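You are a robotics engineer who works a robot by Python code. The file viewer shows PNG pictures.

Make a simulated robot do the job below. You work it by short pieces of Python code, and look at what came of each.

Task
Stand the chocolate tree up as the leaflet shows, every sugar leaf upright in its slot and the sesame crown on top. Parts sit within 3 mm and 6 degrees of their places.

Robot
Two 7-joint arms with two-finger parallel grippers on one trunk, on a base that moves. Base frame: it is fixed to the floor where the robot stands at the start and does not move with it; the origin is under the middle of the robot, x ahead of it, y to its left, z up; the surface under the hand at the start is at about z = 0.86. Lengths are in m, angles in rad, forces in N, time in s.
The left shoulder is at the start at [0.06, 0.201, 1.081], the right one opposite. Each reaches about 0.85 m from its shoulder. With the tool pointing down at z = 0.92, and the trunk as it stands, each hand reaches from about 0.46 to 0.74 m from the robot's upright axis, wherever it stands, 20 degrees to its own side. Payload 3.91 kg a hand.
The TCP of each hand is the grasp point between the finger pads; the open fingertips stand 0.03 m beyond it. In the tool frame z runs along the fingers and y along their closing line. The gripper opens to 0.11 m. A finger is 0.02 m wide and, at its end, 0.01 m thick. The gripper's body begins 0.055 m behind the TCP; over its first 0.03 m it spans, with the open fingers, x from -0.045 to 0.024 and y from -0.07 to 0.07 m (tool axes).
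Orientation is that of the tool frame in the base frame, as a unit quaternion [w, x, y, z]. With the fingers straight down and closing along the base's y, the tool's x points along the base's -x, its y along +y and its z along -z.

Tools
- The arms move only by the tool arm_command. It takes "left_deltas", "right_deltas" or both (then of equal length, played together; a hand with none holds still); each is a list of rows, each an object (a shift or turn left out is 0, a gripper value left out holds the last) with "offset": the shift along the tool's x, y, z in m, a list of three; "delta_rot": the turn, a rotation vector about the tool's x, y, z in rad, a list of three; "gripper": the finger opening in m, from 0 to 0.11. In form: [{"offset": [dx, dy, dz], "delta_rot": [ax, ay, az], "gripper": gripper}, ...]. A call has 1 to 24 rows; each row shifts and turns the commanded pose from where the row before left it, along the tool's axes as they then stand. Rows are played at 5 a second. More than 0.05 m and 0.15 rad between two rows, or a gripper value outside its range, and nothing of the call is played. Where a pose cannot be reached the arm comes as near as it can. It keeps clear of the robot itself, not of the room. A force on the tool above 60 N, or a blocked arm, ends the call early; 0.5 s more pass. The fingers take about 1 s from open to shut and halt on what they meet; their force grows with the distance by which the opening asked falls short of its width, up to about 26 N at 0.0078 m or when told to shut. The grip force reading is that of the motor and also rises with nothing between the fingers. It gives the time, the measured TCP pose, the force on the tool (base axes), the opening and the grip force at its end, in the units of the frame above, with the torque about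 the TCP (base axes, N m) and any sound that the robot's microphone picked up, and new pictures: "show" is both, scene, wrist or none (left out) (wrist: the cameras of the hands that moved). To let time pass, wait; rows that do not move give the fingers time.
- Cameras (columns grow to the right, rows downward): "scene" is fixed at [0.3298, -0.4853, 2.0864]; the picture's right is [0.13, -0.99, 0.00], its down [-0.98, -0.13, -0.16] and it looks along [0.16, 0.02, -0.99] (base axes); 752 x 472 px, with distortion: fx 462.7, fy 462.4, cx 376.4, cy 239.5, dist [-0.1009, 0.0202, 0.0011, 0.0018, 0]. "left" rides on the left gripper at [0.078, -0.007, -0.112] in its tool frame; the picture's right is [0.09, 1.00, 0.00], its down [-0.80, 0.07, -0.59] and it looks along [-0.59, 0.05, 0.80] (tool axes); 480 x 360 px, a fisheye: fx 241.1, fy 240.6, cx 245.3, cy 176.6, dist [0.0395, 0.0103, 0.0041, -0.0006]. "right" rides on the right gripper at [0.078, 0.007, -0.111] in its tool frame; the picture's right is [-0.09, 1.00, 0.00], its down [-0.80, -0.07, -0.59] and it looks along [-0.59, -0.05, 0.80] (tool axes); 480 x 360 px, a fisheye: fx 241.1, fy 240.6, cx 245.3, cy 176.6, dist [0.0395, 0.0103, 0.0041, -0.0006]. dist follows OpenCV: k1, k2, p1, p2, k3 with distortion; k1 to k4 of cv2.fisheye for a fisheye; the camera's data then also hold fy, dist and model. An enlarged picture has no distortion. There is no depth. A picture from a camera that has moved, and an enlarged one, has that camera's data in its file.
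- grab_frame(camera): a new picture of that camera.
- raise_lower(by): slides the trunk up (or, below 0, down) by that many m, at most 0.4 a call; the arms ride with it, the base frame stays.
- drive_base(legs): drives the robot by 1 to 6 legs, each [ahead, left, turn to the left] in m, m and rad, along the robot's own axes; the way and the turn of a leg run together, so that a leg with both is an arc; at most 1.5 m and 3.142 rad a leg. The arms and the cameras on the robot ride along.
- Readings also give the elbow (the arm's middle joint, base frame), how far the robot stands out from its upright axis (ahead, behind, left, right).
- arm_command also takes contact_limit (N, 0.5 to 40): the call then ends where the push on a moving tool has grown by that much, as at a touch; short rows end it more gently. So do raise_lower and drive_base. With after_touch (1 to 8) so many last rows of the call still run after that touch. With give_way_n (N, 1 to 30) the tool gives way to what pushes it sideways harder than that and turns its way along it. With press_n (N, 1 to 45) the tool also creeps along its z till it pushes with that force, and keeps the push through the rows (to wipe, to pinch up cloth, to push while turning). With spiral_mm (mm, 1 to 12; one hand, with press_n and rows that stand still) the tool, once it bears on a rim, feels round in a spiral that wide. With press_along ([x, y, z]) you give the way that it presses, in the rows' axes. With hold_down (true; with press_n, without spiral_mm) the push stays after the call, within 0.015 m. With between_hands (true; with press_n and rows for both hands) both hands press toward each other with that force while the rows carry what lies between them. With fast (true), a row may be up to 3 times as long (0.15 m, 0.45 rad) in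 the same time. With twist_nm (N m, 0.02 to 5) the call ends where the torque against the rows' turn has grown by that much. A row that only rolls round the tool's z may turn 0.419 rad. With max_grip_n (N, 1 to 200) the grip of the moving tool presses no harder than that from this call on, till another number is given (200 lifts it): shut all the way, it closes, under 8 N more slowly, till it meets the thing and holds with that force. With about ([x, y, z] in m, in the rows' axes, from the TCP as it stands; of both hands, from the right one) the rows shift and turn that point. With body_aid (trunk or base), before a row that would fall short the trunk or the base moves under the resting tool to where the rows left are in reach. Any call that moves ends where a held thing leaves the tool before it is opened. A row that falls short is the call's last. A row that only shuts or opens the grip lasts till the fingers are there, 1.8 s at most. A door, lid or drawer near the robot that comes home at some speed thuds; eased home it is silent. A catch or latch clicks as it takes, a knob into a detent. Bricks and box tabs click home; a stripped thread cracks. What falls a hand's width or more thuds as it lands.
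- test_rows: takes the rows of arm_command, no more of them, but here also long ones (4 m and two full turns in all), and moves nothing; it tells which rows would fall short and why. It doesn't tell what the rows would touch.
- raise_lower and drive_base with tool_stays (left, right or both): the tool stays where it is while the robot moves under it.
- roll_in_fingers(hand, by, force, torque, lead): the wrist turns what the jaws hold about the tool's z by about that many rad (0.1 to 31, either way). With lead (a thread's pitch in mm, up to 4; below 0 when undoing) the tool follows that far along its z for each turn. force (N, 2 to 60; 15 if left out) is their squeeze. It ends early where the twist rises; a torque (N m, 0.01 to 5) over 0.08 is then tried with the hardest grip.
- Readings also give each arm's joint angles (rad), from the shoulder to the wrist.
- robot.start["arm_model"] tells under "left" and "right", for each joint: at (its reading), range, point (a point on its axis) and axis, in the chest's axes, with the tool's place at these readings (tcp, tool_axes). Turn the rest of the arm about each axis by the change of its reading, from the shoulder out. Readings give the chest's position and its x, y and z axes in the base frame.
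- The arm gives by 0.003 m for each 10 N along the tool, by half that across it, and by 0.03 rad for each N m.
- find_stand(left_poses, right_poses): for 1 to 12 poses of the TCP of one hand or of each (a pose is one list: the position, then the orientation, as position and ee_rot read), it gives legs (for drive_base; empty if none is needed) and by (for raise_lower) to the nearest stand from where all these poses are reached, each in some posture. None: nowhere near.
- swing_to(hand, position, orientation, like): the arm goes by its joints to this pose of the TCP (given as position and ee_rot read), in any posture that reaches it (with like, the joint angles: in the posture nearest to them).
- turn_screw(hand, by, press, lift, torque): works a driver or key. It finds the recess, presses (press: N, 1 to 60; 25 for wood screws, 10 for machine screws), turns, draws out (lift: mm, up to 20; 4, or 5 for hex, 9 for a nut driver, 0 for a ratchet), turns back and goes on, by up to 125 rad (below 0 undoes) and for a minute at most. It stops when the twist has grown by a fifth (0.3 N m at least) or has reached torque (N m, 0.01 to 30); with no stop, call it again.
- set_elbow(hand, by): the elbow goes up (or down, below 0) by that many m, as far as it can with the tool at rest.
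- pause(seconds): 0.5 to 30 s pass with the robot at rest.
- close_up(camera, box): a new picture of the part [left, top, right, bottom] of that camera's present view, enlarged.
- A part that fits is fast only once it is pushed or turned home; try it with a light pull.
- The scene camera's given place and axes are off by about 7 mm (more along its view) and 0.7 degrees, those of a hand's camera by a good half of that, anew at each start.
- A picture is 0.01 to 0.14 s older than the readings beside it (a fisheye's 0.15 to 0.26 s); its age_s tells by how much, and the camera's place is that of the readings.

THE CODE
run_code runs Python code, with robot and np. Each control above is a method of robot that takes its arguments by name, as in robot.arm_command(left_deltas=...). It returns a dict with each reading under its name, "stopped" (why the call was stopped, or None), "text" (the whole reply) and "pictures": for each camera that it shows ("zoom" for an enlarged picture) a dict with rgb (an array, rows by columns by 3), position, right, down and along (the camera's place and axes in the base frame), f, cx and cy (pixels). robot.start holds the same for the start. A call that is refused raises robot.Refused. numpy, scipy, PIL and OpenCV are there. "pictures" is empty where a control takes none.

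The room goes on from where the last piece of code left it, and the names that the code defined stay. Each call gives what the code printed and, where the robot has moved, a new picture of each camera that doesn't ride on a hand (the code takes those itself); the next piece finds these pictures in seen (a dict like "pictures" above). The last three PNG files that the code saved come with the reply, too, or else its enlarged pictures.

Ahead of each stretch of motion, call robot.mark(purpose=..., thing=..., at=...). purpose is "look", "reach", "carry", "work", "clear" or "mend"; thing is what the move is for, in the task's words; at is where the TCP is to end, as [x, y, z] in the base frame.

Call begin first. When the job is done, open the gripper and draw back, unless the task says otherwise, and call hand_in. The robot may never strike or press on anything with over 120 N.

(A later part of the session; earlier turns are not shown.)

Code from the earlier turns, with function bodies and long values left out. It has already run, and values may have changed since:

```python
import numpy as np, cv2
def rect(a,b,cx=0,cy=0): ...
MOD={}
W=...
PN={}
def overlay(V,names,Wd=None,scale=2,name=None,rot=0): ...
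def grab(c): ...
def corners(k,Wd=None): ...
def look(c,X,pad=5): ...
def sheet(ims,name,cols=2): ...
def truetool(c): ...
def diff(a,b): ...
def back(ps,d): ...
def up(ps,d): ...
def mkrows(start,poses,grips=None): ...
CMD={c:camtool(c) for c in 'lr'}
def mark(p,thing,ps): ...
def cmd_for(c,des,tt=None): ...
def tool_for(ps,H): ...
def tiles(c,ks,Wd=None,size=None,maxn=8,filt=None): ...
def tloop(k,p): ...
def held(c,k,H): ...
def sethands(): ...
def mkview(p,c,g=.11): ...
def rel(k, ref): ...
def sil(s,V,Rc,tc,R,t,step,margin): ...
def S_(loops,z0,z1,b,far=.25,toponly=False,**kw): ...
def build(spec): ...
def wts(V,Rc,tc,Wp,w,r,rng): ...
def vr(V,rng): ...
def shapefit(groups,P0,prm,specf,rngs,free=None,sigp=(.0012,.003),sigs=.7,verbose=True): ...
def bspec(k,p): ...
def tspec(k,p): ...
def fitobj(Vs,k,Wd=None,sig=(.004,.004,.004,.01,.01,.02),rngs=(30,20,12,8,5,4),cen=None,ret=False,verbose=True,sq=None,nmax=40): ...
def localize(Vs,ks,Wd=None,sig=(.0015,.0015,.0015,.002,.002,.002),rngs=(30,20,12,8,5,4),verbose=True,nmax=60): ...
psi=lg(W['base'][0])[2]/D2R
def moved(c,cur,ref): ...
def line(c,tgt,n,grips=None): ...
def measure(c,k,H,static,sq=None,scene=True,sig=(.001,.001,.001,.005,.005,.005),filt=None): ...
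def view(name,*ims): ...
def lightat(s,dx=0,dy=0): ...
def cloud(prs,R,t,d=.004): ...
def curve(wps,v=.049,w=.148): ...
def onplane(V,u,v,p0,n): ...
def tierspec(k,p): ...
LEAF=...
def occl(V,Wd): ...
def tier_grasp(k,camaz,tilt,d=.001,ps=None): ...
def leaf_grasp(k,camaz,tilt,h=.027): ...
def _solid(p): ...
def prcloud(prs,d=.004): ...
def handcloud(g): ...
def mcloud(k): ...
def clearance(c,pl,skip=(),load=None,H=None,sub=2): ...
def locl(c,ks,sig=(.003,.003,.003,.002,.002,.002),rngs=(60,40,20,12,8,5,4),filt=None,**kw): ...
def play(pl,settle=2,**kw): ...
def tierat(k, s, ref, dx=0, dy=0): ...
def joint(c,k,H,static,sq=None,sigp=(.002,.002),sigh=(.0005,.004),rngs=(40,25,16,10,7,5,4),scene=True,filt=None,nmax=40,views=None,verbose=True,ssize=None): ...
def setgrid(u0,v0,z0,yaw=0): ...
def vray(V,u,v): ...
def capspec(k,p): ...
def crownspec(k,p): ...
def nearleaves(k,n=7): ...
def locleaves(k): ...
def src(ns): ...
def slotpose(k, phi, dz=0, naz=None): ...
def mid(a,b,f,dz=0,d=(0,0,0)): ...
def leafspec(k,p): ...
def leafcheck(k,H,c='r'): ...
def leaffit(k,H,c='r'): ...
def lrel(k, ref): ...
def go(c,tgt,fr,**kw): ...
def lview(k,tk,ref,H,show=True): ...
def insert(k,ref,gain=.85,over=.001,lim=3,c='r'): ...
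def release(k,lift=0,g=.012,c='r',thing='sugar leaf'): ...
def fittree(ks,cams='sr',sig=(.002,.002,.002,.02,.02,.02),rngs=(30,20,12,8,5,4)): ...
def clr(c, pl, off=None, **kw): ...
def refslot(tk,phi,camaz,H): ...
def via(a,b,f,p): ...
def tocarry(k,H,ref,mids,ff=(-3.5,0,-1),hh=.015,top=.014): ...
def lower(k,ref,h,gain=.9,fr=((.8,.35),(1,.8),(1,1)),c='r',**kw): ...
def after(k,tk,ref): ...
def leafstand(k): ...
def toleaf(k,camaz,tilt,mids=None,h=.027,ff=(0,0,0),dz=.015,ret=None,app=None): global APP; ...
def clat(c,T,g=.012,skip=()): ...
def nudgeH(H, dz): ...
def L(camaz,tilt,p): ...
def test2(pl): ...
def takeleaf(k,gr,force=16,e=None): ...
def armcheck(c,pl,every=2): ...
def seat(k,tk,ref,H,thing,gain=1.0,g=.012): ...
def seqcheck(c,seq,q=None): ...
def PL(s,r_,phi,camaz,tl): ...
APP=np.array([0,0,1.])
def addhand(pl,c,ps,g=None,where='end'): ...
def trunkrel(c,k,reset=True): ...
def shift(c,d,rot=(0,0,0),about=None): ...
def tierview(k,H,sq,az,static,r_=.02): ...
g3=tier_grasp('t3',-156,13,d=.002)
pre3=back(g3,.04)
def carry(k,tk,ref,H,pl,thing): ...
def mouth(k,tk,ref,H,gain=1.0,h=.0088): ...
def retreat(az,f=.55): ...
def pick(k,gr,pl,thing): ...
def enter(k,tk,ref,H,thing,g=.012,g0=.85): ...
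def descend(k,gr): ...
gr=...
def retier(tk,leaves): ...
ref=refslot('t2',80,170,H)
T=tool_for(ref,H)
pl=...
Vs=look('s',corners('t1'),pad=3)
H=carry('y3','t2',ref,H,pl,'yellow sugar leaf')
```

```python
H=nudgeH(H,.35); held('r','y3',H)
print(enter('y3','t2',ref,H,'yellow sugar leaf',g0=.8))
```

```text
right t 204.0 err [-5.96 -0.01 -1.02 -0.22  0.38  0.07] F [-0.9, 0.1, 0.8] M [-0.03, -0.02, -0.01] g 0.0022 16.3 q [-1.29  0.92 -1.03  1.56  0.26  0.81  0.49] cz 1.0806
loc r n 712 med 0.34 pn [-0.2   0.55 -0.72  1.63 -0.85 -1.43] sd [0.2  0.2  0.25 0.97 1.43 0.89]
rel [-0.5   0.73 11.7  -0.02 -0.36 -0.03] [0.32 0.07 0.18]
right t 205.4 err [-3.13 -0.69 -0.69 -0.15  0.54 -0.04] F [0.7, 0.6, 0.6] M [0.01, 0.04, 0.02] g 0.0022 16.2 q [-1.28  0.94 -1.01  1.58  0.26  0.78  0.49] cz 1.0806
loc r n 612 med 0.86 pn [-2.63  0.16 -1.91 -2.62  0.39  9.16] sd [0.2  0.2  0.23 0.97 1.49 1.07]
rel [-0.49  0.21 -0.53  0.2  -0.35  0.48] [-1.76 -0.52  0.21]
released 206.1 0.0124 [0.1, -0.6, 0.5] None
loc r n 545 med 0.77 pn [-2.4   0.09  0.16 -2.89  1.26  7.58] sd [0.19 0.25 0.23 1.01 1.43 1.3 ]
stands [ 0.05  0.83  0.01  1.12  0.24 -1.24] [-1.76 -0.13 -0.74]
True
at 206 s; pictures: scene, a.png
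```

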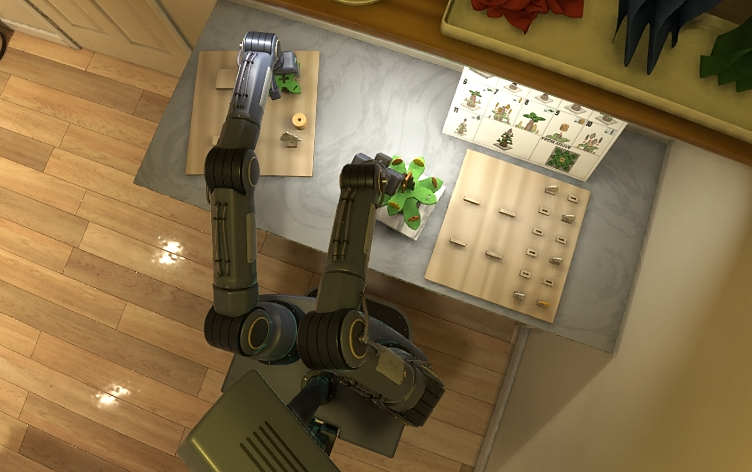

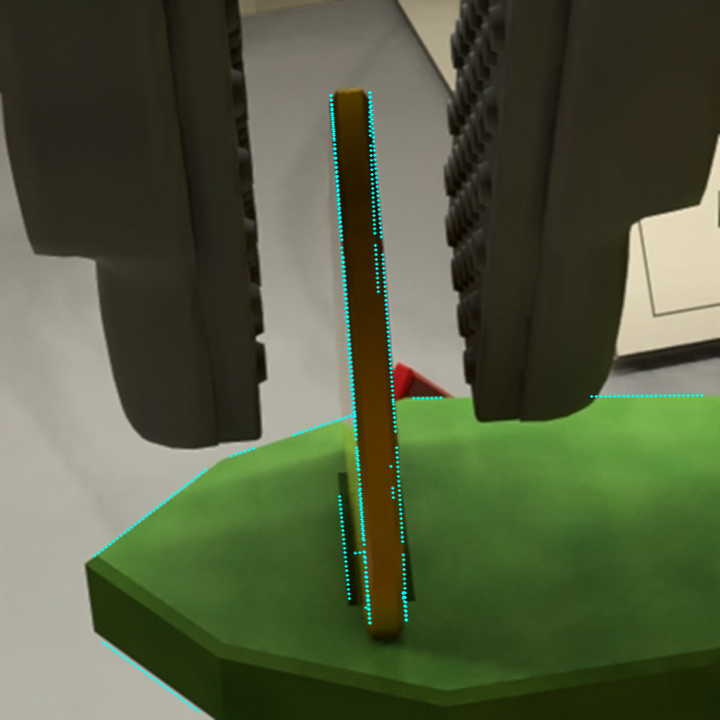

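```python
p=MOD['hr4'][0]; print(type(p),len(MOD['hr4']),p.loops,p.z0,p.z1)
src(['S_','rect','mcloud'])
c0=CMD['r']
gr,pl=toleaf('y4',90,25,ff=(-1.8,.8,-.7),ret=[back(c0,.025),back(c0,.05)],mids=lambda a,b:[via(a,b,.15,(.645,-.335,1.125)),via(a,b,.45,(.605,-.49,1.115)),via(a,b,.9,(.572,-.735,1.025))]); armcheck('r',pl)
```

```text
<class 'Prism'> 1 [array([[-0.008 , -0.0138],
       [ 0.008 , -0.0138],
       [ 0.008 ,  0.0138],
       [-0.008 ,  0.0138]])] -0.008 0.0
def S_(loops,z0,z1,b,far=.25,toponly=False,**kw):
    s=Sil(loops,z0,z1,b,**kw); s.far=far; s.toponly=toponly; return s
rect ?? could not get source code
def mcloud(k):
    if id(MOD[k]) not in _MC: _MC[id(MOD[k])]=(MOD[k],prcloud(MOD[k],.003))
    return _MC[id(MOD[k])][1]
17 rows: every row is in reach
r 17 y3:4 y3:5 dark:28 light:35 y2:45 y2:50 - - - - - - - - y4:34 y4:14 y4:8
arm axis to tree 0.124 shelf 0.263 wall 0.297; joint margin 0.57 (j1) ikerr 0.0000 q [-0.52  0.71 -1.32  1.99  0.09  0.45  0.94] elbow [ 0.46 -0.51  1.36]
at 206 s; pictures: scene
```

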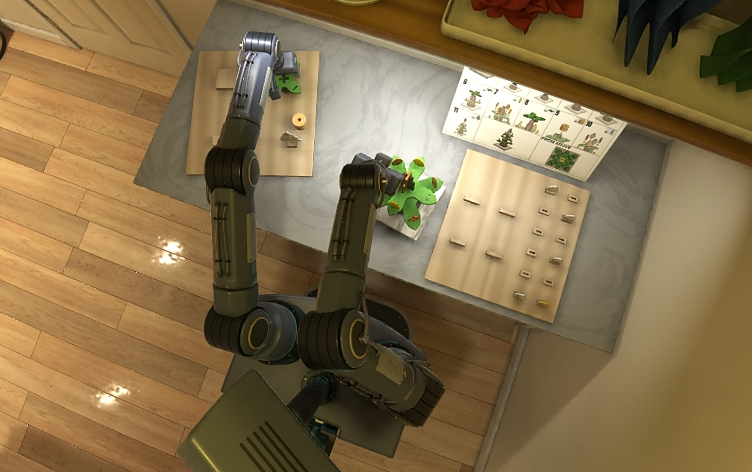

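```python
mark('reach','yellow sugar leaf',gr); r=play(pl,settle=3); Vt=locleaves('y4'); print(diff(truetool('r'),up(gr,.032)))
HS=dict(a=7.0,b=15.0,sw=2.1,sl=7.9,top=0.0,bot=8.0)
def holdspec(k,p): return [dict(loops=[rect(p['a'],p['b'],0,0),rect(p['sw'],p['sl'],0,0)],z0=-p['bot'],z1=p['top'],b=.5,far=.004)]
HOLD0=MOD['hr4']
hk=['hy3','hr4','hy2']
for k in hk: MOD[k]=build(holdspec(k,HS))
G={}
for k in hk:
    G[('w',k)]=tiles('r',[k],maxn=3); G[('s',k)]=tiles('s',[k])
G={k:v for k,v in G.items() if v}; print({k:len(v) for k,v in G.items()})
sheet([overlay(v[0],[k[1]],scale=1.2) for k,v in G.items() if k[0]=='w'],'a',3)
```

```text
right t 210.3 err [-3.1  -0.92 -0.21 -0.18  0.46  0.37] F [0.8, 0.2, -0.7] M [0.01, -0.01, 0.02] g 0.0164 0.0 q [-0.53  0.71 -1.34  2.    0.09  0.45  0.94] cz 1.0807
loc r n 387 med 0.90 pn [-0.11  3.1  -0.13  0.73 -4.58  2.49] sd [0.18 0.35 0.42 2.63 1.24 0.69]
[-0.45  1.5   0.52 -0.14  0.2   0.51]
{('w', 'hy3'): 1, ('w', 'hr4'): 1, ('w', 'hy2'): 1, ('s', 'hy2'): 1}
at 210 s; pictures: scene, a.png
```

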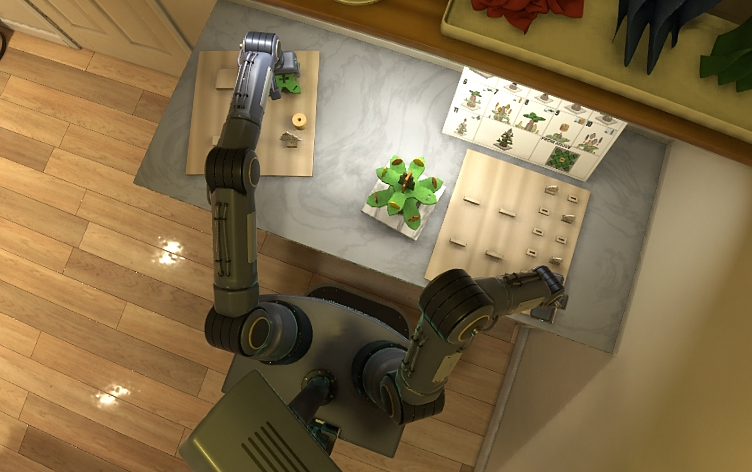

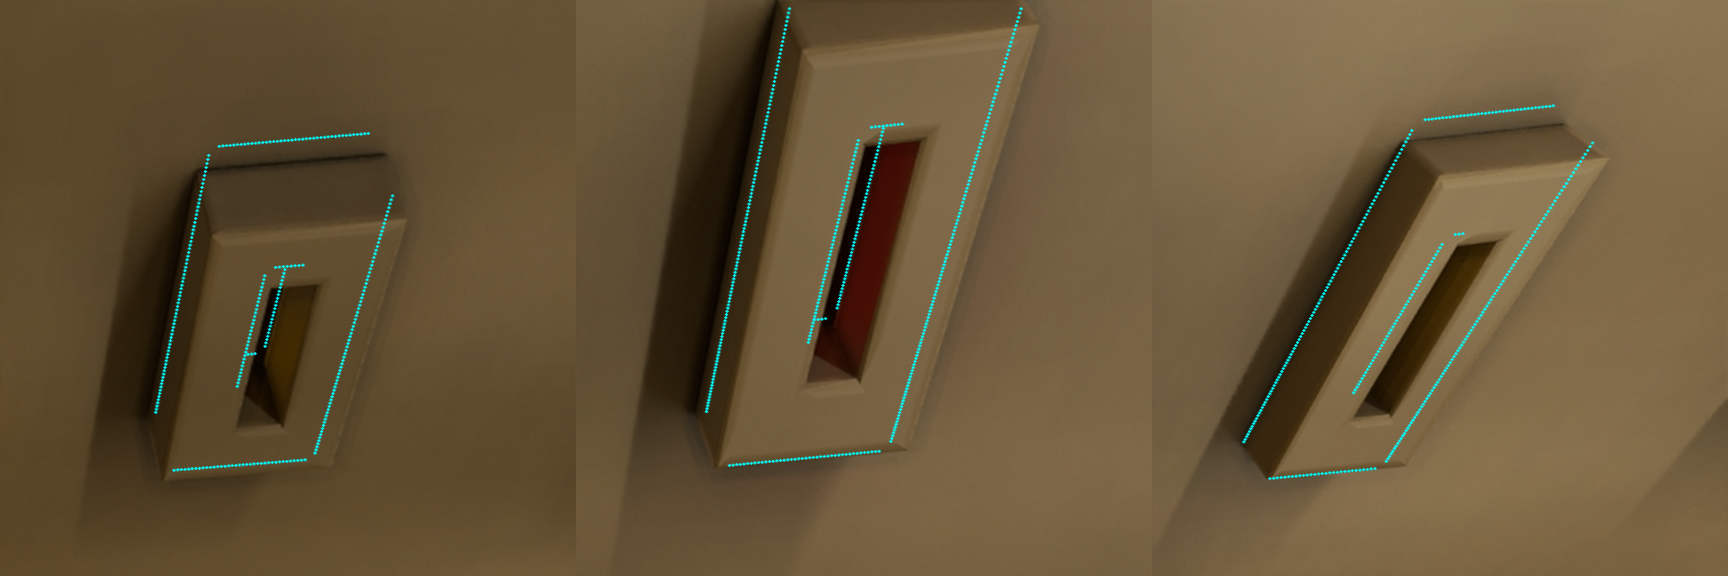

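```python
HS.update(a=8.0,b=14.0,top=1.5,bot=8.0)
hk=['hy3','hr4','hy2','hr2','hr3','hy1','hr1']
for k in hk: MOD[k]=build(holdspec(k,HS))
G={}
for k in hk:
    G[('s',k)]=tiles('s',[k])
    if k in hk[:3]: G[('w',k)]=tiles('r',[k],maxn=3)
G={k:v for k,v in G.items() if v}
res=shapefit(G,{key:W[key[1]] for key in G},HS,holdspec,(14,10,7,5,4),free=['a','b','top','sw','sl'],sigp=(.0003,.002))
for k in LEAF: MOD['h'+k]=build(holdspec('h'+k,HS))
def locleaves(k):
    ks=nearleaves(k,5); hs=sorted(['h'+j for j in LEAF],key=lambda j:np.linalg.norm(W[j][1]-W['h'+k][1]))[:6]
    return locl('r',ks+hs,sig=(.003,.003,.003,.003,.003,.003),maxn=12,rngs=(50,30,20,12,8,5,4))
PN[mkview(grab('r'),'r')['pid']]=np.zeros(6); Vt=locleaves('y4'); print(diff(truetool('r'),up(gr,.032)))
sheet([overlay(v,['y4','w4','w3']+['h'+j for j in LEAF],scale=1) for v in Vt],'a',4)
```

```text
('w', 'hy3') 168 med 0.28 [ 0.  -0.2  0.3 -0.4 -0.2  0.4]
('w', 'hr4') 227 med 0.26 [-0.2 -0.3  0.3 -0.6 -0.8  0.6]
('s', 'hy2') 68 med 0.27 [ 0.6  0.3  0.   0.1 -0.3 -0.1]
('w', 'hy2') 180 med 0.32 [ 0.2  0.2  0.   0.1 -0.6  0.2]
('s', 'hr2') 64 med 0.61 [ 0.2  0.3 -0.1  0.2  0.3 -0.3]
('s', 'hr3') 66 med 0.75 [ 0.3  0.3 -0.   0.1  0.1  0.1]
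('s', 'hy1') 59 med 0.72 [-0.2  0.3 -0.1  0.1  0.8  0. ]
('s', 'hr1') 66 med 0.51 [ 0.5  0.4  0.1  0.3  0.1 -0.5]
{'a': 7.8, 'b': 13.37, 'sw': 2.08, 'sl': 7.93, 'top': 2.18, 'bot': 8.0}
loc r n 1296 med 0.69 pn [ 0.73  3.44 -0.52 -0.41 -2.05 -0.03] sd [0.2  0.28 0.23 1.65 1.21 0.65]
[-0.09  1.77  0.29 -0.2   0.35  0.37]
at 210 s; pictures: a.png
```

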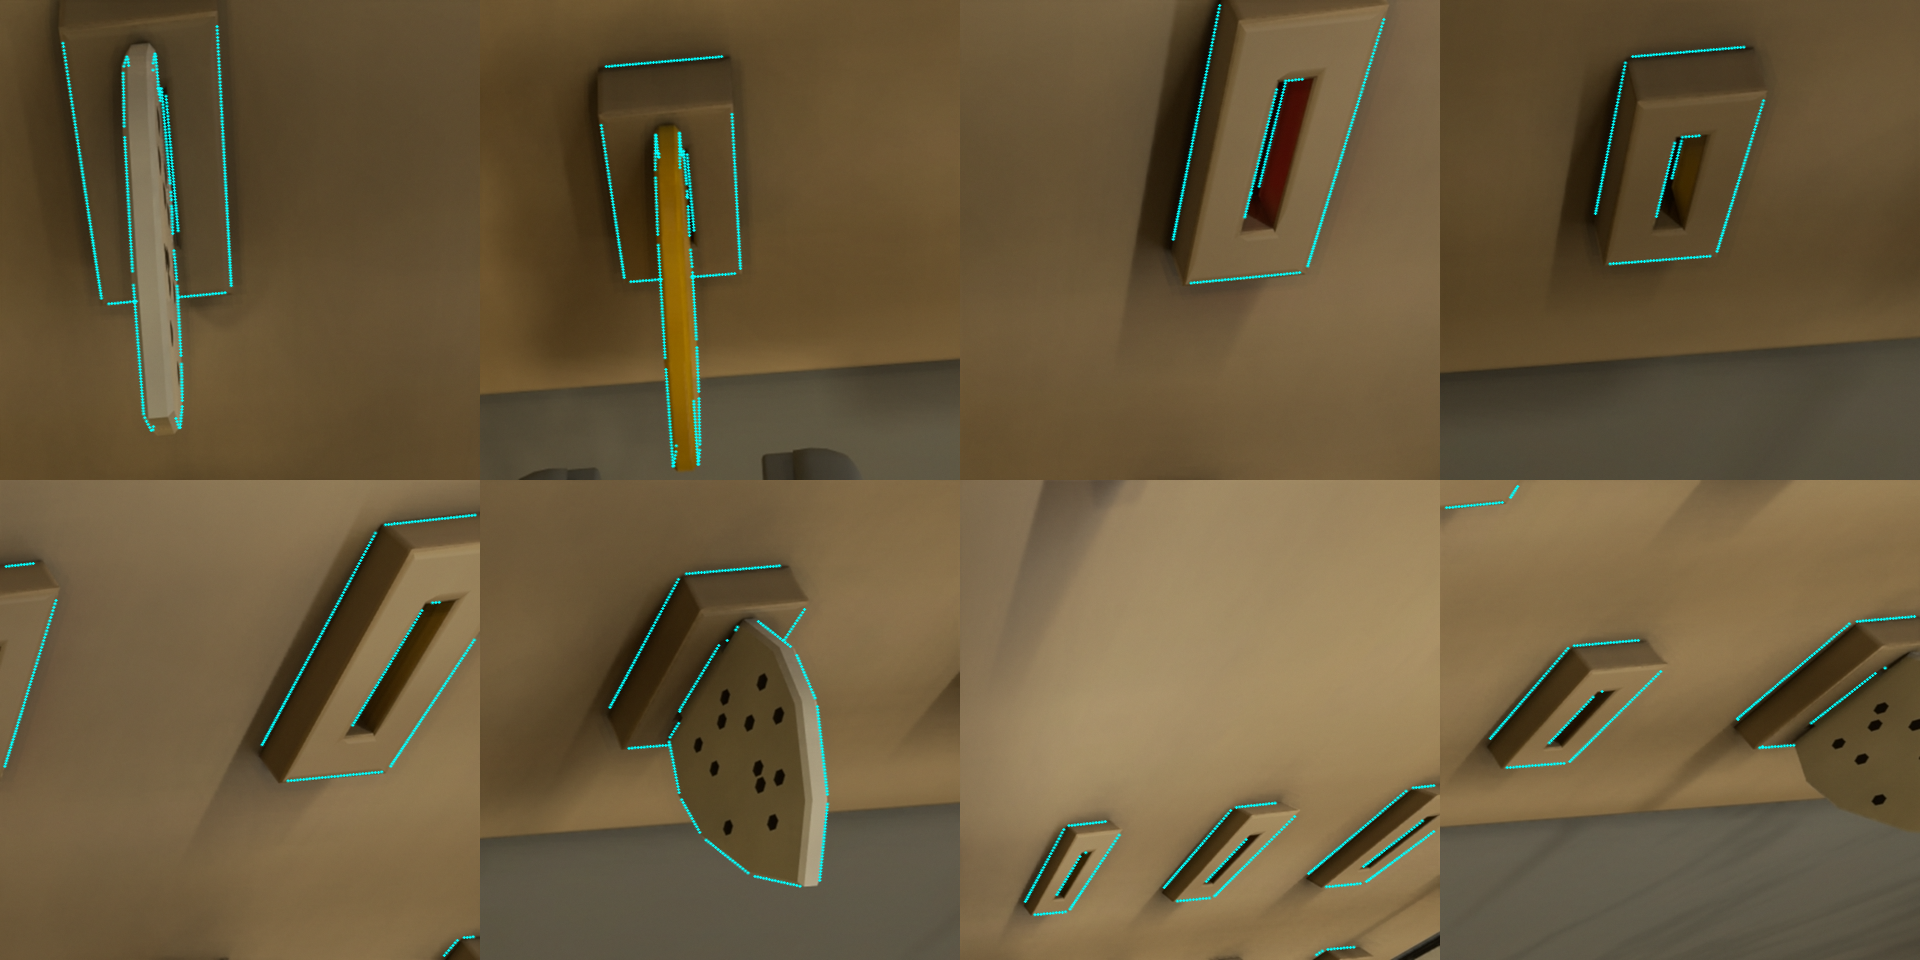

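```python
e=descend('y4',gr)
if abs(e[0])<3:
    H=takeleaf('y4',gr,e=e)
    retier('t2',['y1','y2','y3']); print(rel('t2',tierat('t2',0,-99.7)))
    ref=refslot('t2',260,170,H); T=tool_for(ref,H); print(T)
    pl=tocarry('y4',H,ref,lambda a,b:[via(a,b,.2,(.585,-.735,1.03)),via(a,b,.8,(.665,-.52,1.10))],ff=(-4,1.5,-1.5)); armcheck('r',pl)
Vs=look('s',corners('t1'),pad=3); view('b',overlay(Vs,['t1','t2','r1','r2','r3','r4','y1','y2','y3','dark','light'],scale=2))
```

```text
right t 211.4 err [-4.02  0.51 -0.92 -0.17  0.36  0.16] F [0.1, -0.7, 0.3] M [0.02, -0.02, 0.0] g 0.0164 0.1 q [-0.43  0.75 -1.24  2.02  0.13  0.35  0.94] cz 1.0807
loc r n 1852 med 0.87 pn [ 0.95  1.83 -0.85 -0.33  0.35  1.93] sd [0.17 0.18 0.2  1.44 1.17 0.72]
grasp err [-0.66  0.52 -0.92  0.01  0.04 -0.09]
grip 212.4 0.0023 23.9 [1.1, 0.2, -0.3] None
loc r n 1711 med 0.90 pn [-0.24  2.45 -1.72  1.94 -1.81  1.93] sd [0.17 0.19 0.19 1.37 1.23 0.73]
H [0.011  0.0005 0.0456] [-0.09 -0.13 -0.04] mean F [0.03, 0.02, 0.13]
t2 {'s': (325, 0.21)} d [ 0.12 -0.01 -0.  ] [ 0.01 -0.   -0.88] sd [0.07 0.06 0.1 ] [0.11 0.11 0.06] 
[  0.04  -0.26 118.91   0.04  -0.02  -0.04]
[array([[-0.8941,  0.1687,  0.415 ],
       [ 0.1533,  0.9857, -0.0703],
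       [-0.4209,  0.0008, -0.9071]]), array([ 0.6938, -0.4216,  1.0514])]
15 rows: every row is in reach
r 15 hy4:1 hy4:15 w4:42 w4:46 - - - - - - - t2:39 t2:28 t2:14 t2:6
arm axis to tree 0.127 shelf 0.271 wall 0.295; joint margin 0.62 (j4) ikerr 0.0000 q [-1.2   0.62 -1.01  1.81 -0.02  0.67  0.46] elbow [ 0.34 -0.45  1.4 ]
at 212 s; pictures: scene, b.png
```

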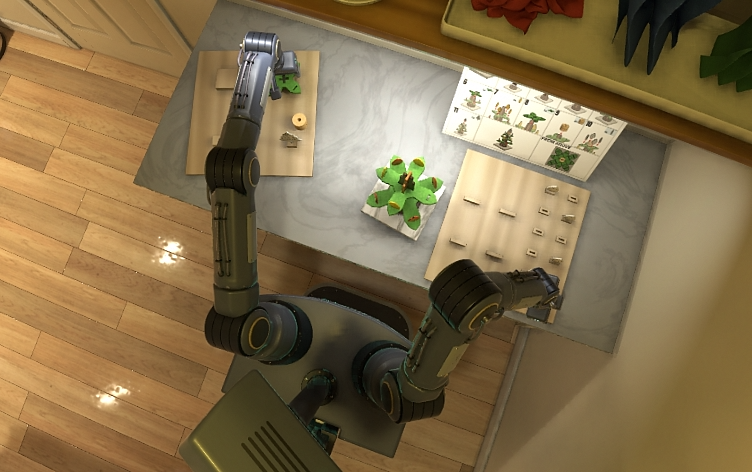

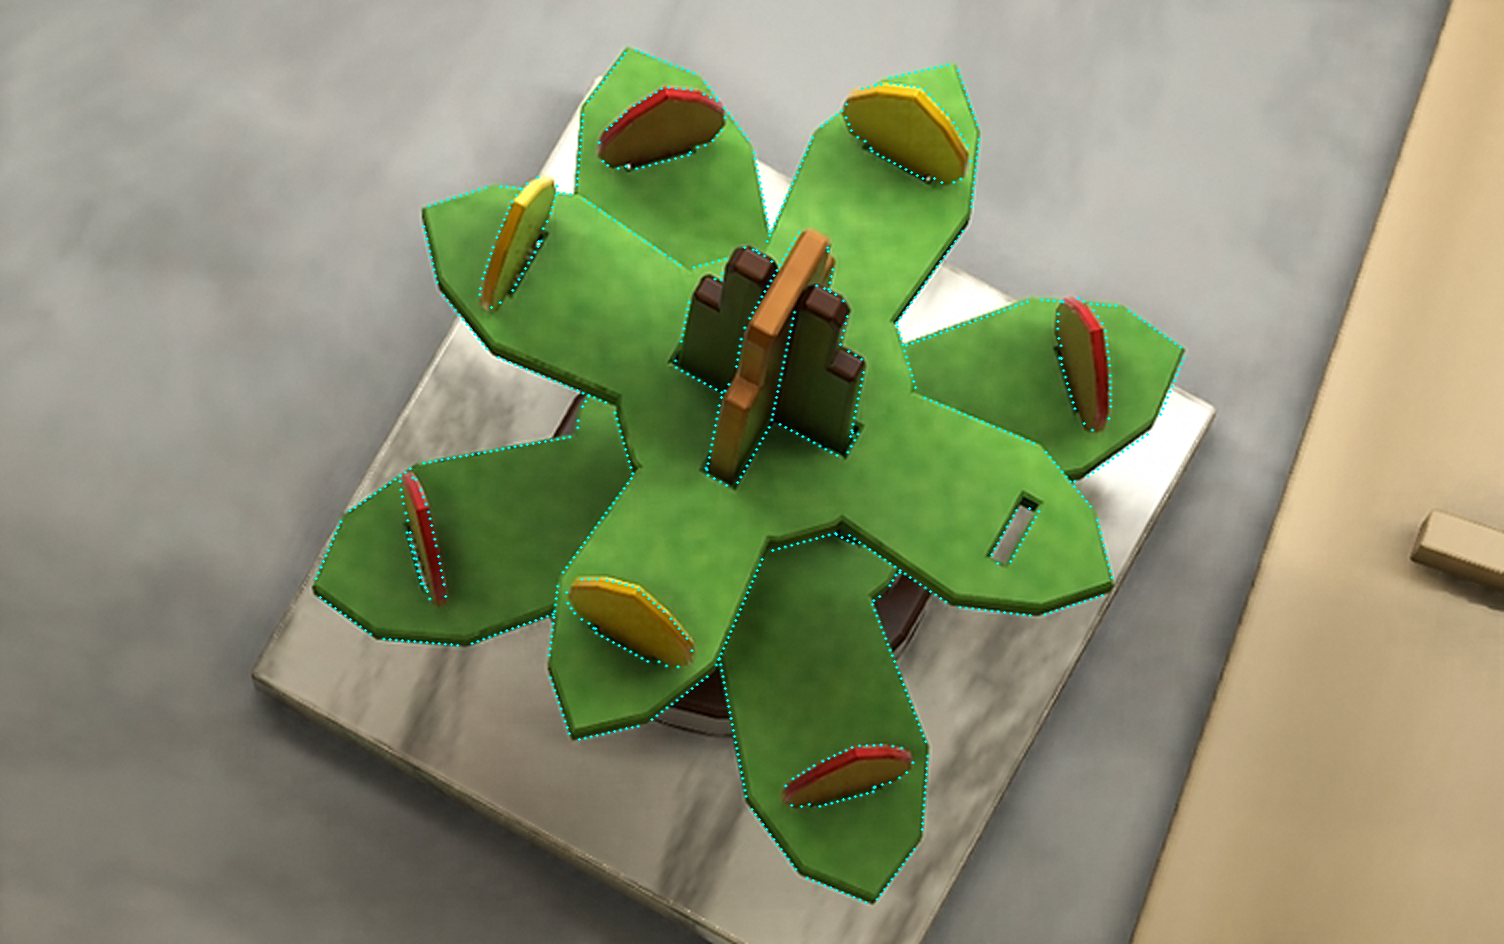

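```python
H=carry('y4','t2',ref,H,pl,'yellow sugar leaf')
```

```text
right t 216.1 err [-2.32  1.86 -1.58 -0.45  0.33  0.32] F [0.4, 0.5, 0.4] M [0.01, 0.03, 0.02] g 0.0024 15.9 q [-1.22  0.63 -1.03  1.82  0.    0.68  0.45] cz 1.0803
loc r n 703 med 0.37 pn [-1.45  0.57 -0.06  0.1   1.03 -1.91] sd [0.17 0.24 0.25 1.12 1.46 0.87]
across shift -0.03
loc r n 722 med 0.40 pn [-1.49  0.58 -0.08  0.14  0.76 -2.06] sd [0.17 0.24 0.25 1.12 1.47 0.88]
rel [ 0.35 -0.73 14.99  0.5  -0.3   0.2 ] [0.58 0.25 0.21]
true-cmd [-3.93  2.56 -1.47 -0.44  0.38  0.2 ]
at 216 s; pictures: scene, a.png
```

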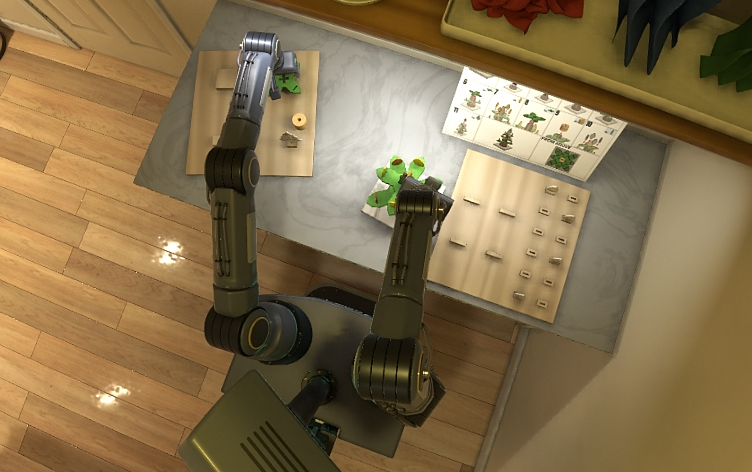

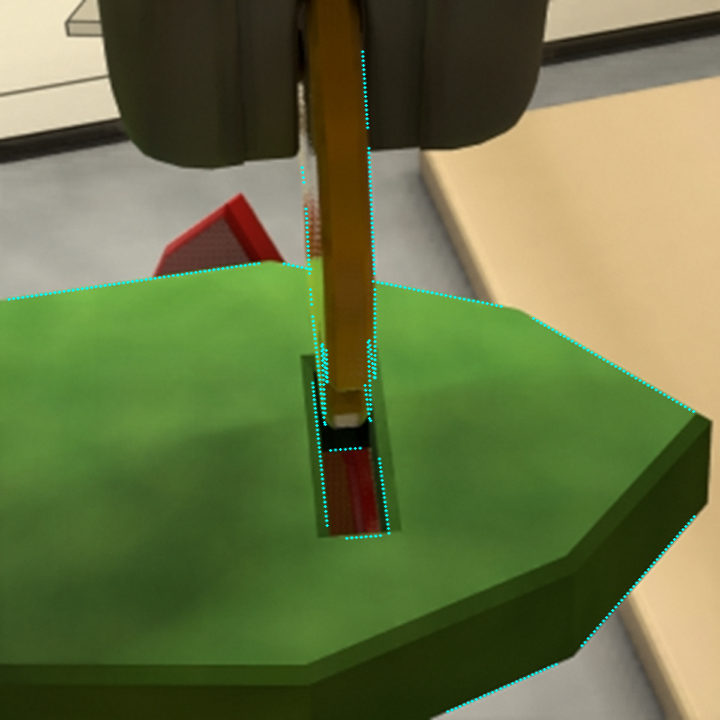

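```python
H=nudgeH(H,.15); held('r','y4',H)
print(enter('y4','t2',ref,H,'yellow sugar leaf',g0=.8))
```

```text
right t 217.2 err [-3.01  0.79 -1.33 -0.56  0.25  0.4 ] F [0.0, 0.0, 0.6] M [-0.03, -0.03, 0.0] g 0.0024 15.6 q [-1.22  0.63 -1.03  1.83  0.    0.65  0.45] cz 1.0803
loc r n 647 med 0.43 pn [-1.71  0.26  0.41  0.09  0.25 -1.17] sd [0.16 0.22 0.25 1.08 1.44 0.85]
rel [ 0.57  1.31 10.22  0.29  0.01  0.22] [0.42 0.09 0.05]
right t 218.1 err [-4.17 -0.73 -0.86 -0.31  0.55 -0.1 ] F [0.8, -0.5, 0.1] M [-0.03, 0.02, 0.02] g 0.0024 16.6 q [-1.21  0.63 -1.02  1.84  0.01  0.65  0.45] cz 1.0803
loc r n 664 med 0.40 pn [-1.71  1.54 -0.16 -0.01 -0.69  0.77] sd [0.16 0.23 0.25 1.09 1.42 0.89]
rel [ 1.31  0.24  7.78 -0.07 -0.28 -0.31] [0.37 0.09 0.05]
right t 219.5 err [-2.    0.97 -1.   -0.11  0.2   0.35] F [-0.6, 0.8, 0.1] M [0.0, 0.03, -0.01] g 0.0024 16.4 q [-1.19  0.64 -1.    1.85  0.02  0.61  0.44] cz 1.0803
loc r n 397 med 1.08 pn [-2.26  1.81 -0.97  1.82  1.9  -5.35] sd [0.17 0.28 0.26 1.61 1.59 1.41]
rel [-0.96 -1.81 -0.89 -0.37  0.04 -0.02] [-1.65 -0.37  0.05]
False
at 220 s; pictures: scene, a.png
```

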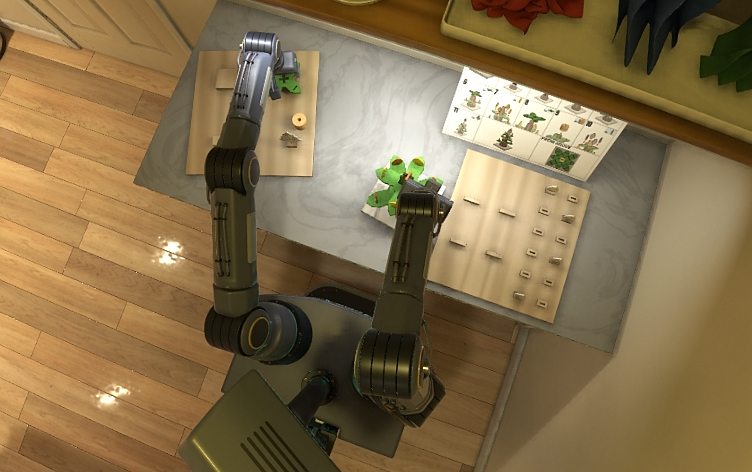

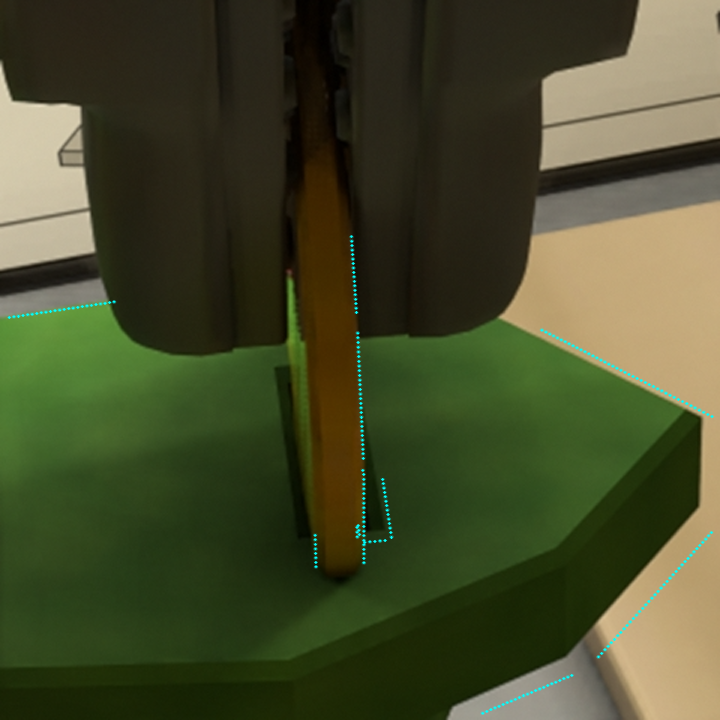

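```python
PN[mkview(grab('r'),'r')['pid']]=np.zeros(6); grab('s'); sethands()
Vt=locl('r',['t1','base','r3','r4'],rngs=(30,20,12,8,5,4)); held('r','y4',H); print(lrel('y4',ref))
t2old=W['t2']; fittree(['t2'],cams='sr',sig=(.002,.002,.001,.03,.03,.03),rngs=(50,30,20,12,8,5,4)); print(rel('t2',tierat('t2',0,-99.7)))
ref2=refslot('t2',260,170,H); print(lrel('y4',ref2))
view('a',overlay(look('r',corners('t2'),pad=10),['t2','y4','t1','dark','light','y1','y2'],scale=2,rot=2))
```

```text
loc r n 826 med 0.65 pn [-1.53  0.14 -0.93  1.38  1.66 -1.4 ] sd [0.23 0.17 0.18 0.73 1.23 0.68]
[-2.02 -0.76 -0.81 -0.35  0.05  0.21]
t2 {'s': (189, 0.2), 'r': (603, 0.47)} d [ 0.78  0.02 -0.43] [0.06 0.4  1.47] sd [0.06 0.04 0.08] [0.08 0.09 0.04] 
[  0.84  -0.1  118.48   0.03   0.39   1.43]
[ 0.29 -0.6  -0.38 -0.35  0.46 -1.26]
at 220 s; pictures: a.png
```

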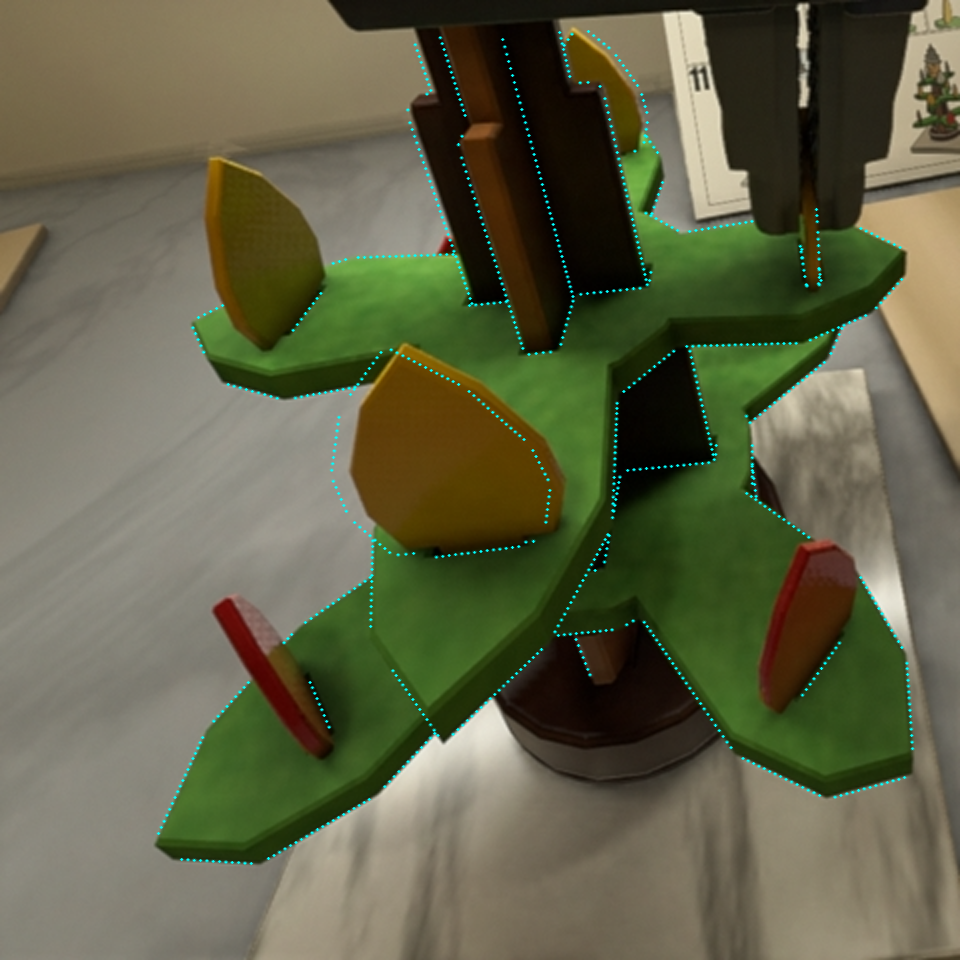

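```python
t2n=tierat('t2',.1189,-99.7); tmp=W['t2']; W['t2']=t2n; refn=refslot('t2',260,170,H); W['t2']=tmp
print(lrel('y4',refn))
mark('work','yellow sugar leaf',tool_for(refn,H))
r=lower('y4',refn,-.0002,gain=1.05,fr=((.5,.5),(1,1)))
def seated_check(k,tk,phi,camaz,H,static,az):
    grab('r'); grab('s'); sethands(); locl('r',static,rngs=(30,20,12,8,5,4)); held('r',k,H)
    fittree([tk],cams='sr',sig=(.002,.002,.001,.03,.03,.03),rngs=(50,30,20,12,8,5,4)); print('tier',rel(tk,tierat(tk,0,az)),'leaf in slot',lrel(k,refslot(tk,phi,camaz,H)))
seated_check('y4','t2',260,170,H,['t1','base','r3','r4'],-99.7); print(lrel('y4',refn))
view('a',overlay(look('r',corners('t2'),pad=10),['t2','y4','t1','dark','light','y1','y2'],scale=2,rot=2))
```

```text
[-2.02 -0.5  -0.84 -0.39  0.07  0.17]
right t 220.4 err [-4.94  2.2  -2.84 -0.5  -0.09 -0.05] F [1.0, 0.3, 0.4] M [0.0, -0.02, 0.01] g 0.0024 15.8 q [-1.21  0.65 -1.02  1.86  0.01  0.61  0.46] cz 1.0803
loc r n 888 med 0.62 pn [ 0.51 -0.75  0.35  2.53  1.17 -0.81] sd [0.23 0.16 0.17 0.68 1.21 0.61]
t2 {'s': (199, 0.2), 'r': (585, 0.34)} d [-0.61  0.07  0.09] [-0.01  0.   -1.54] sd [0.06 0.04 0.08] [0.08 0.09 0.04] 
tier [  0.23  -0.14 118.57   0.03   0.39  -0.11] leaf in slot [ 0.82 -0.18 -0.33  0.13  0.78 -0.18]
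[ 0.73 -0.05 -0.68  0.11  0.4  -0.29]
at 220 s; pictures: scene, a.png
```

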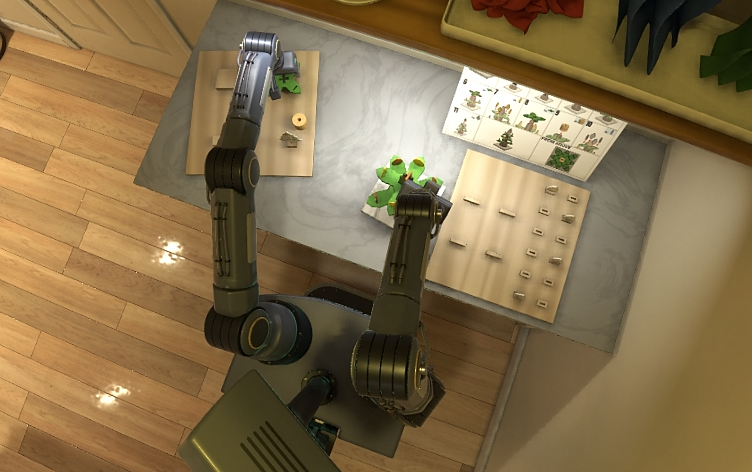

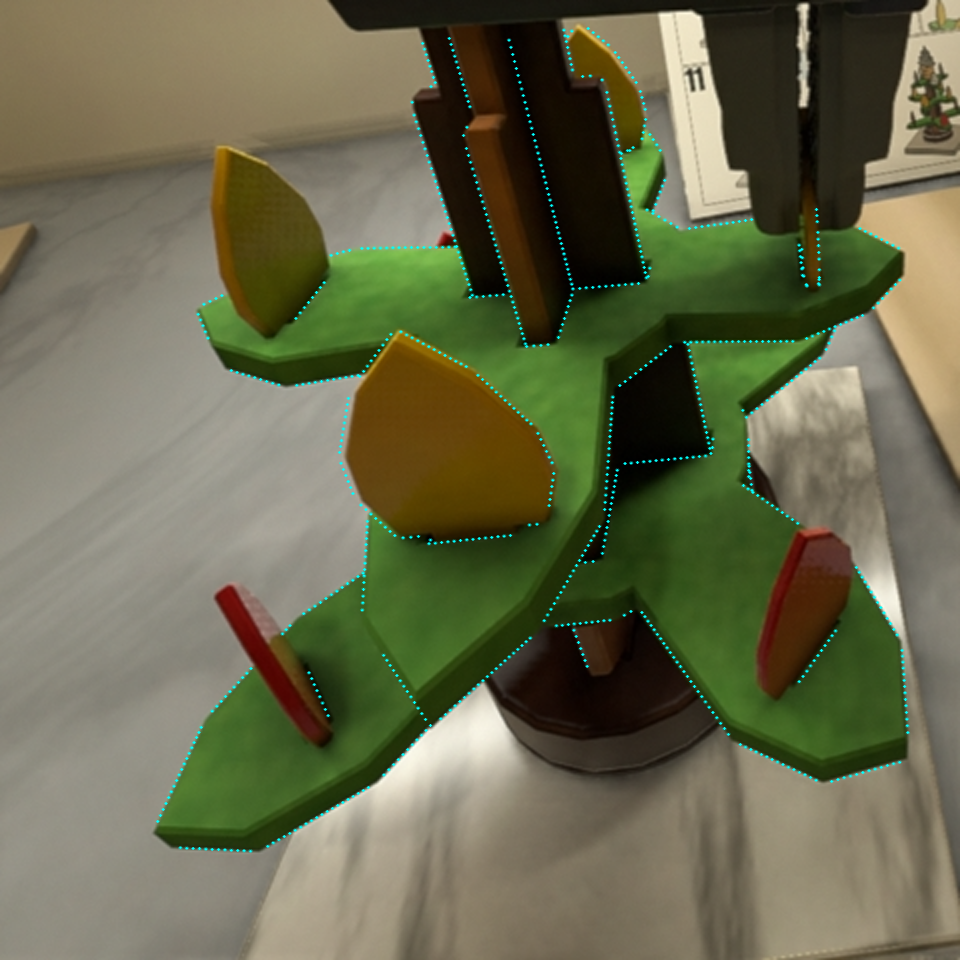

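```python
release('y4',0,thing='yellow sugar leaf'); ref=refslot('t2',260,170,H); after('y4','t2',ref); W['y4']=ref
c0=CMD['r']
gr,pl=toleaf('w1',90,25,ff=(-1.5,2,-1),ret=[back(c0,.025),back(c0,.05)],mids=lambda a,b:[via(a,b,.2,(.70,-.50,1.105)),via(a,b,.85,(.835,-.69,1.02))]); armcheck('r',pl)
Vt=locl('l',['t3']); print(diff(truetool('l'),pre3)); tg3=cmd_for('l',g3); print(diff(tg3,g3))
clat('l',g3,g=.078); print(W['t3'][1],g3[1], (g3[1]+g3[0]@[.01,0,.03])[2],(g3[1]+g3[0]@[-.01,0,.03])[2])
view('b',overlay(look('l',corners('t3'),pad=10),['t3'],scale=2))
```

```text
released 221.2 0.0121 [0.3, 0.6, -0.2] None
loc r n 571 med 0.47 pn [-0.17 -1.31  0.67 -3.23  0.1   7.88] sd [0.14 0.2  0.23 1.   1.35 0.77]
stands [ 0.1  -0.1  -0.06  0.34  0.24  0.97] [ 0.47 -0.07 -0.45]
15 rows: every row is in reach
r 15 y4:4 y4:4 y4:19 y4:31 - - - - - - - w1:58 w1:33 w1:14 w1:8
arm axis to tree 0.125 shelf 0.075 wall 0.361; joint margin 0.60 (j4) ikerr 0.0000 q [-0.16  1.27 -1.14  0.67  0.32  1.25  1.26] elbow [ 0.59 -0.51  1.19]
loc l n 866 med 0.62 pn [-1.08  0.98 -0.78  0.07  0.35  0.92] sd [0.23 0.3  0.23 1.62 1.45 0.97]
[-0.08 -1.45  1.89  0.08 -0.31 -0.18]
[ 0.08  1.45 -1.89 -0.08  0.31  0.18]
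l 3 t3:3 t3:4 t3:17
[0.923  0.0662 0.8912] [0.9187 0.0642 0.9106] 0.879154376705957 0.8836533977928344
at 221 s; pictures: scene, a.png, b.png
```

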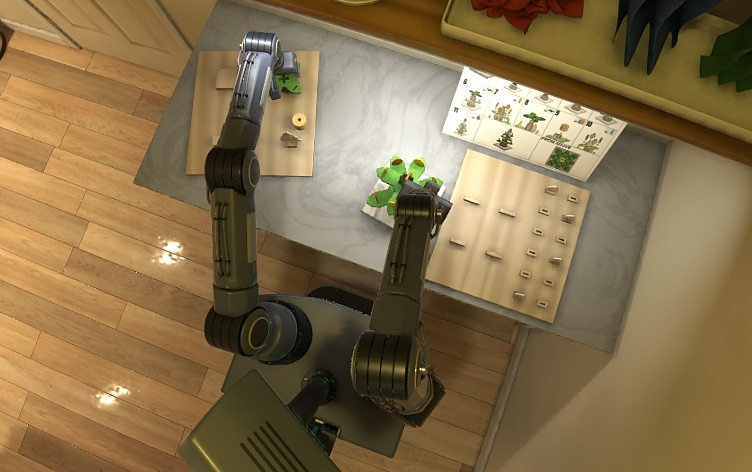

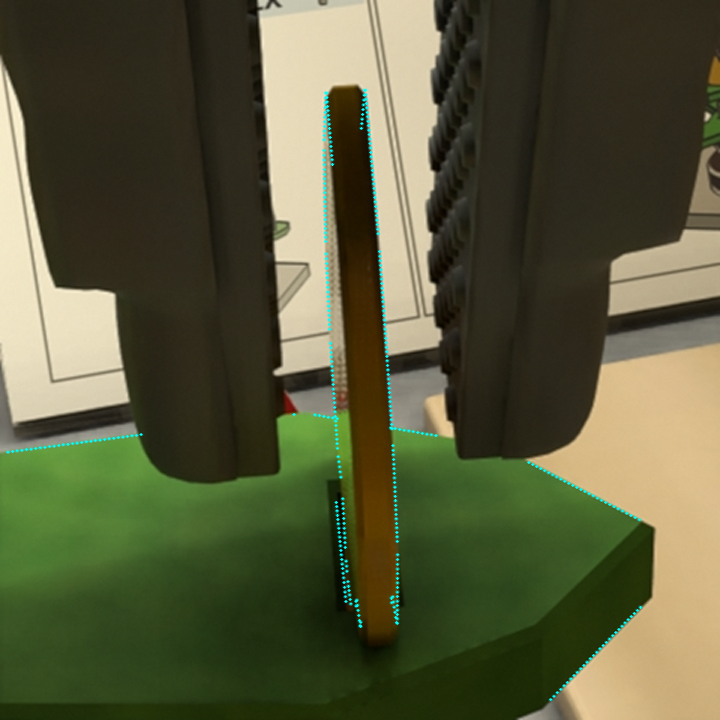

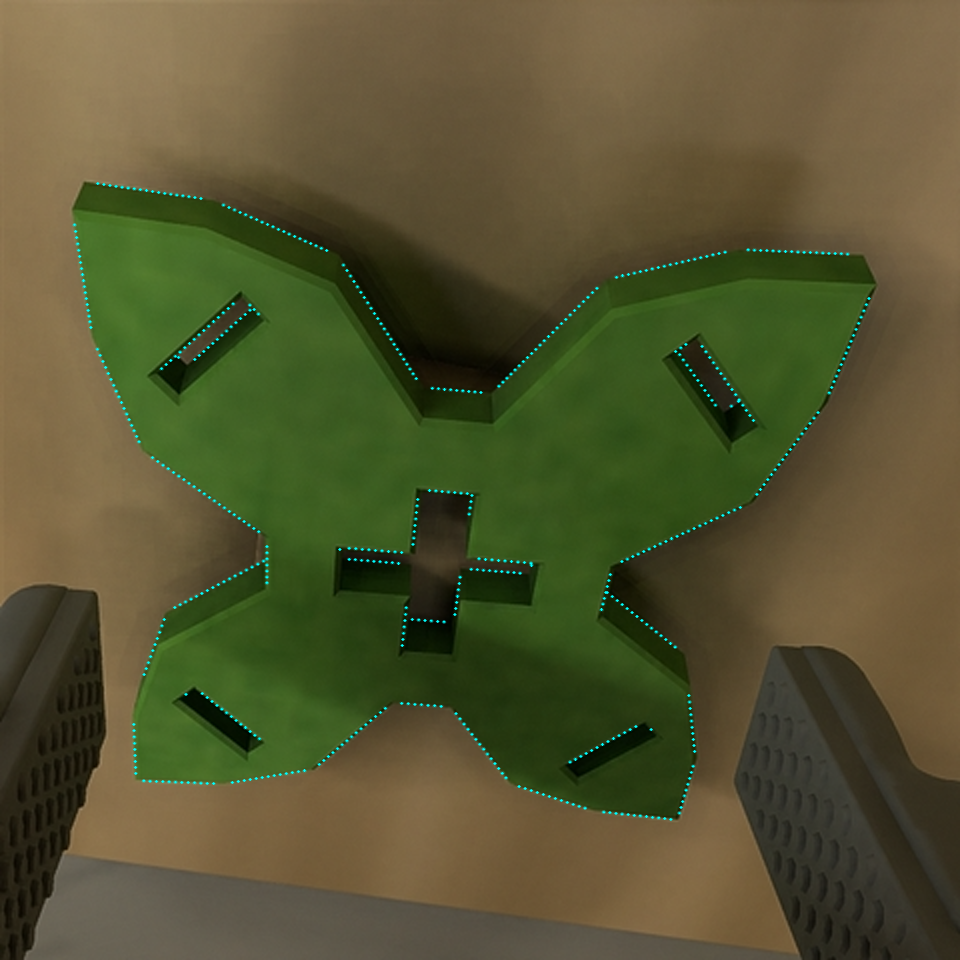

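```python
tg3=[tg3[0],g3[1]+.8*(tg3[1]-g3[1])]
pl=addhand(pl,'l',[back(tg3,d) for d in (.037,.028,.017,.007,0)],g=[.088]*5)
n=len(pl['l'][0]); G=np.array([.078]*(n-9)+[.088]*9); pl['l']=(mkrows(CMD['l'],pl['l'][1],G),pl['l'][1],G)
mark('reach','small tier',g3); r=play(pl,settle=3)
Vt=locl('l',['t3']); print(diff(truetool('l'),g3))
Vt=locleaves('w1'); print(diff(truetool('r'),up(gr,.032)))
retier('t2',['y1','y2','y3','y4']); print(rel('t2',tierat('t2',0,-99.7)))
view('a',overlay(look('l',corners('t3'),pad=20),['t3'],scale=2))
Vs=look('s',corners('t1'),pad=3); view('b',overlay(Vs,['t1','t2','r1','r2','r3','r4','y1','y2','y3','y4','dark','light'],scale=2))
```

```text
right t 224.9 err [-1.72 -0.51 -1.49 -0.29  0.31  0.11] F [0.7, -0.4, 0.4] M [0.01, 0.01, 0.0] g 0.0161 0.1 q [-0.17  1.27 -1.14  0.7   0.31  1.23  1.25] cz 1.0806
left t 224.9 err [ 0.93 -0.58  3.64  0.14 -0.63 -0.4 ] F [-0.7, -0.3, -0.2] M [0.01, -0.01, 0.01] g 0.0884 0.2 q [ 0.17  1.18 -0.3   0.53 -0.1   1.12  0.17] cz 1.0806
loc l n 1028 med 0.52 pn [-0.64  0.21 -2.65  0.16 -0.35  0.95] sd [0.16 0.21 0.17 1.44 1.24 0.92]
[-0.27  0.68  0.61  0.08 -0.33 -0.18]
loc r n 967 med 0.56 pn [ 1.45  1.67 -1.77  1.41  1.   -0.15] sd [0.24 0.3  0.37 1.79 1.27 0.88]
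[ 1.5  -0.66 -2.14 -0.21  0.37  0.11]
t2 {'s': (316, 0.27)} d [-0.23 -0.07  0.  ] [ 0.01 -0.03 -0.91] sd [0.07 0.06 0.1 ] [0.11 0.11 0.06] 
[  0.01  -0.24 118.58   0.05   0.36  -1.02]
at 225 s; pictures: scene, a.png, b.png
```

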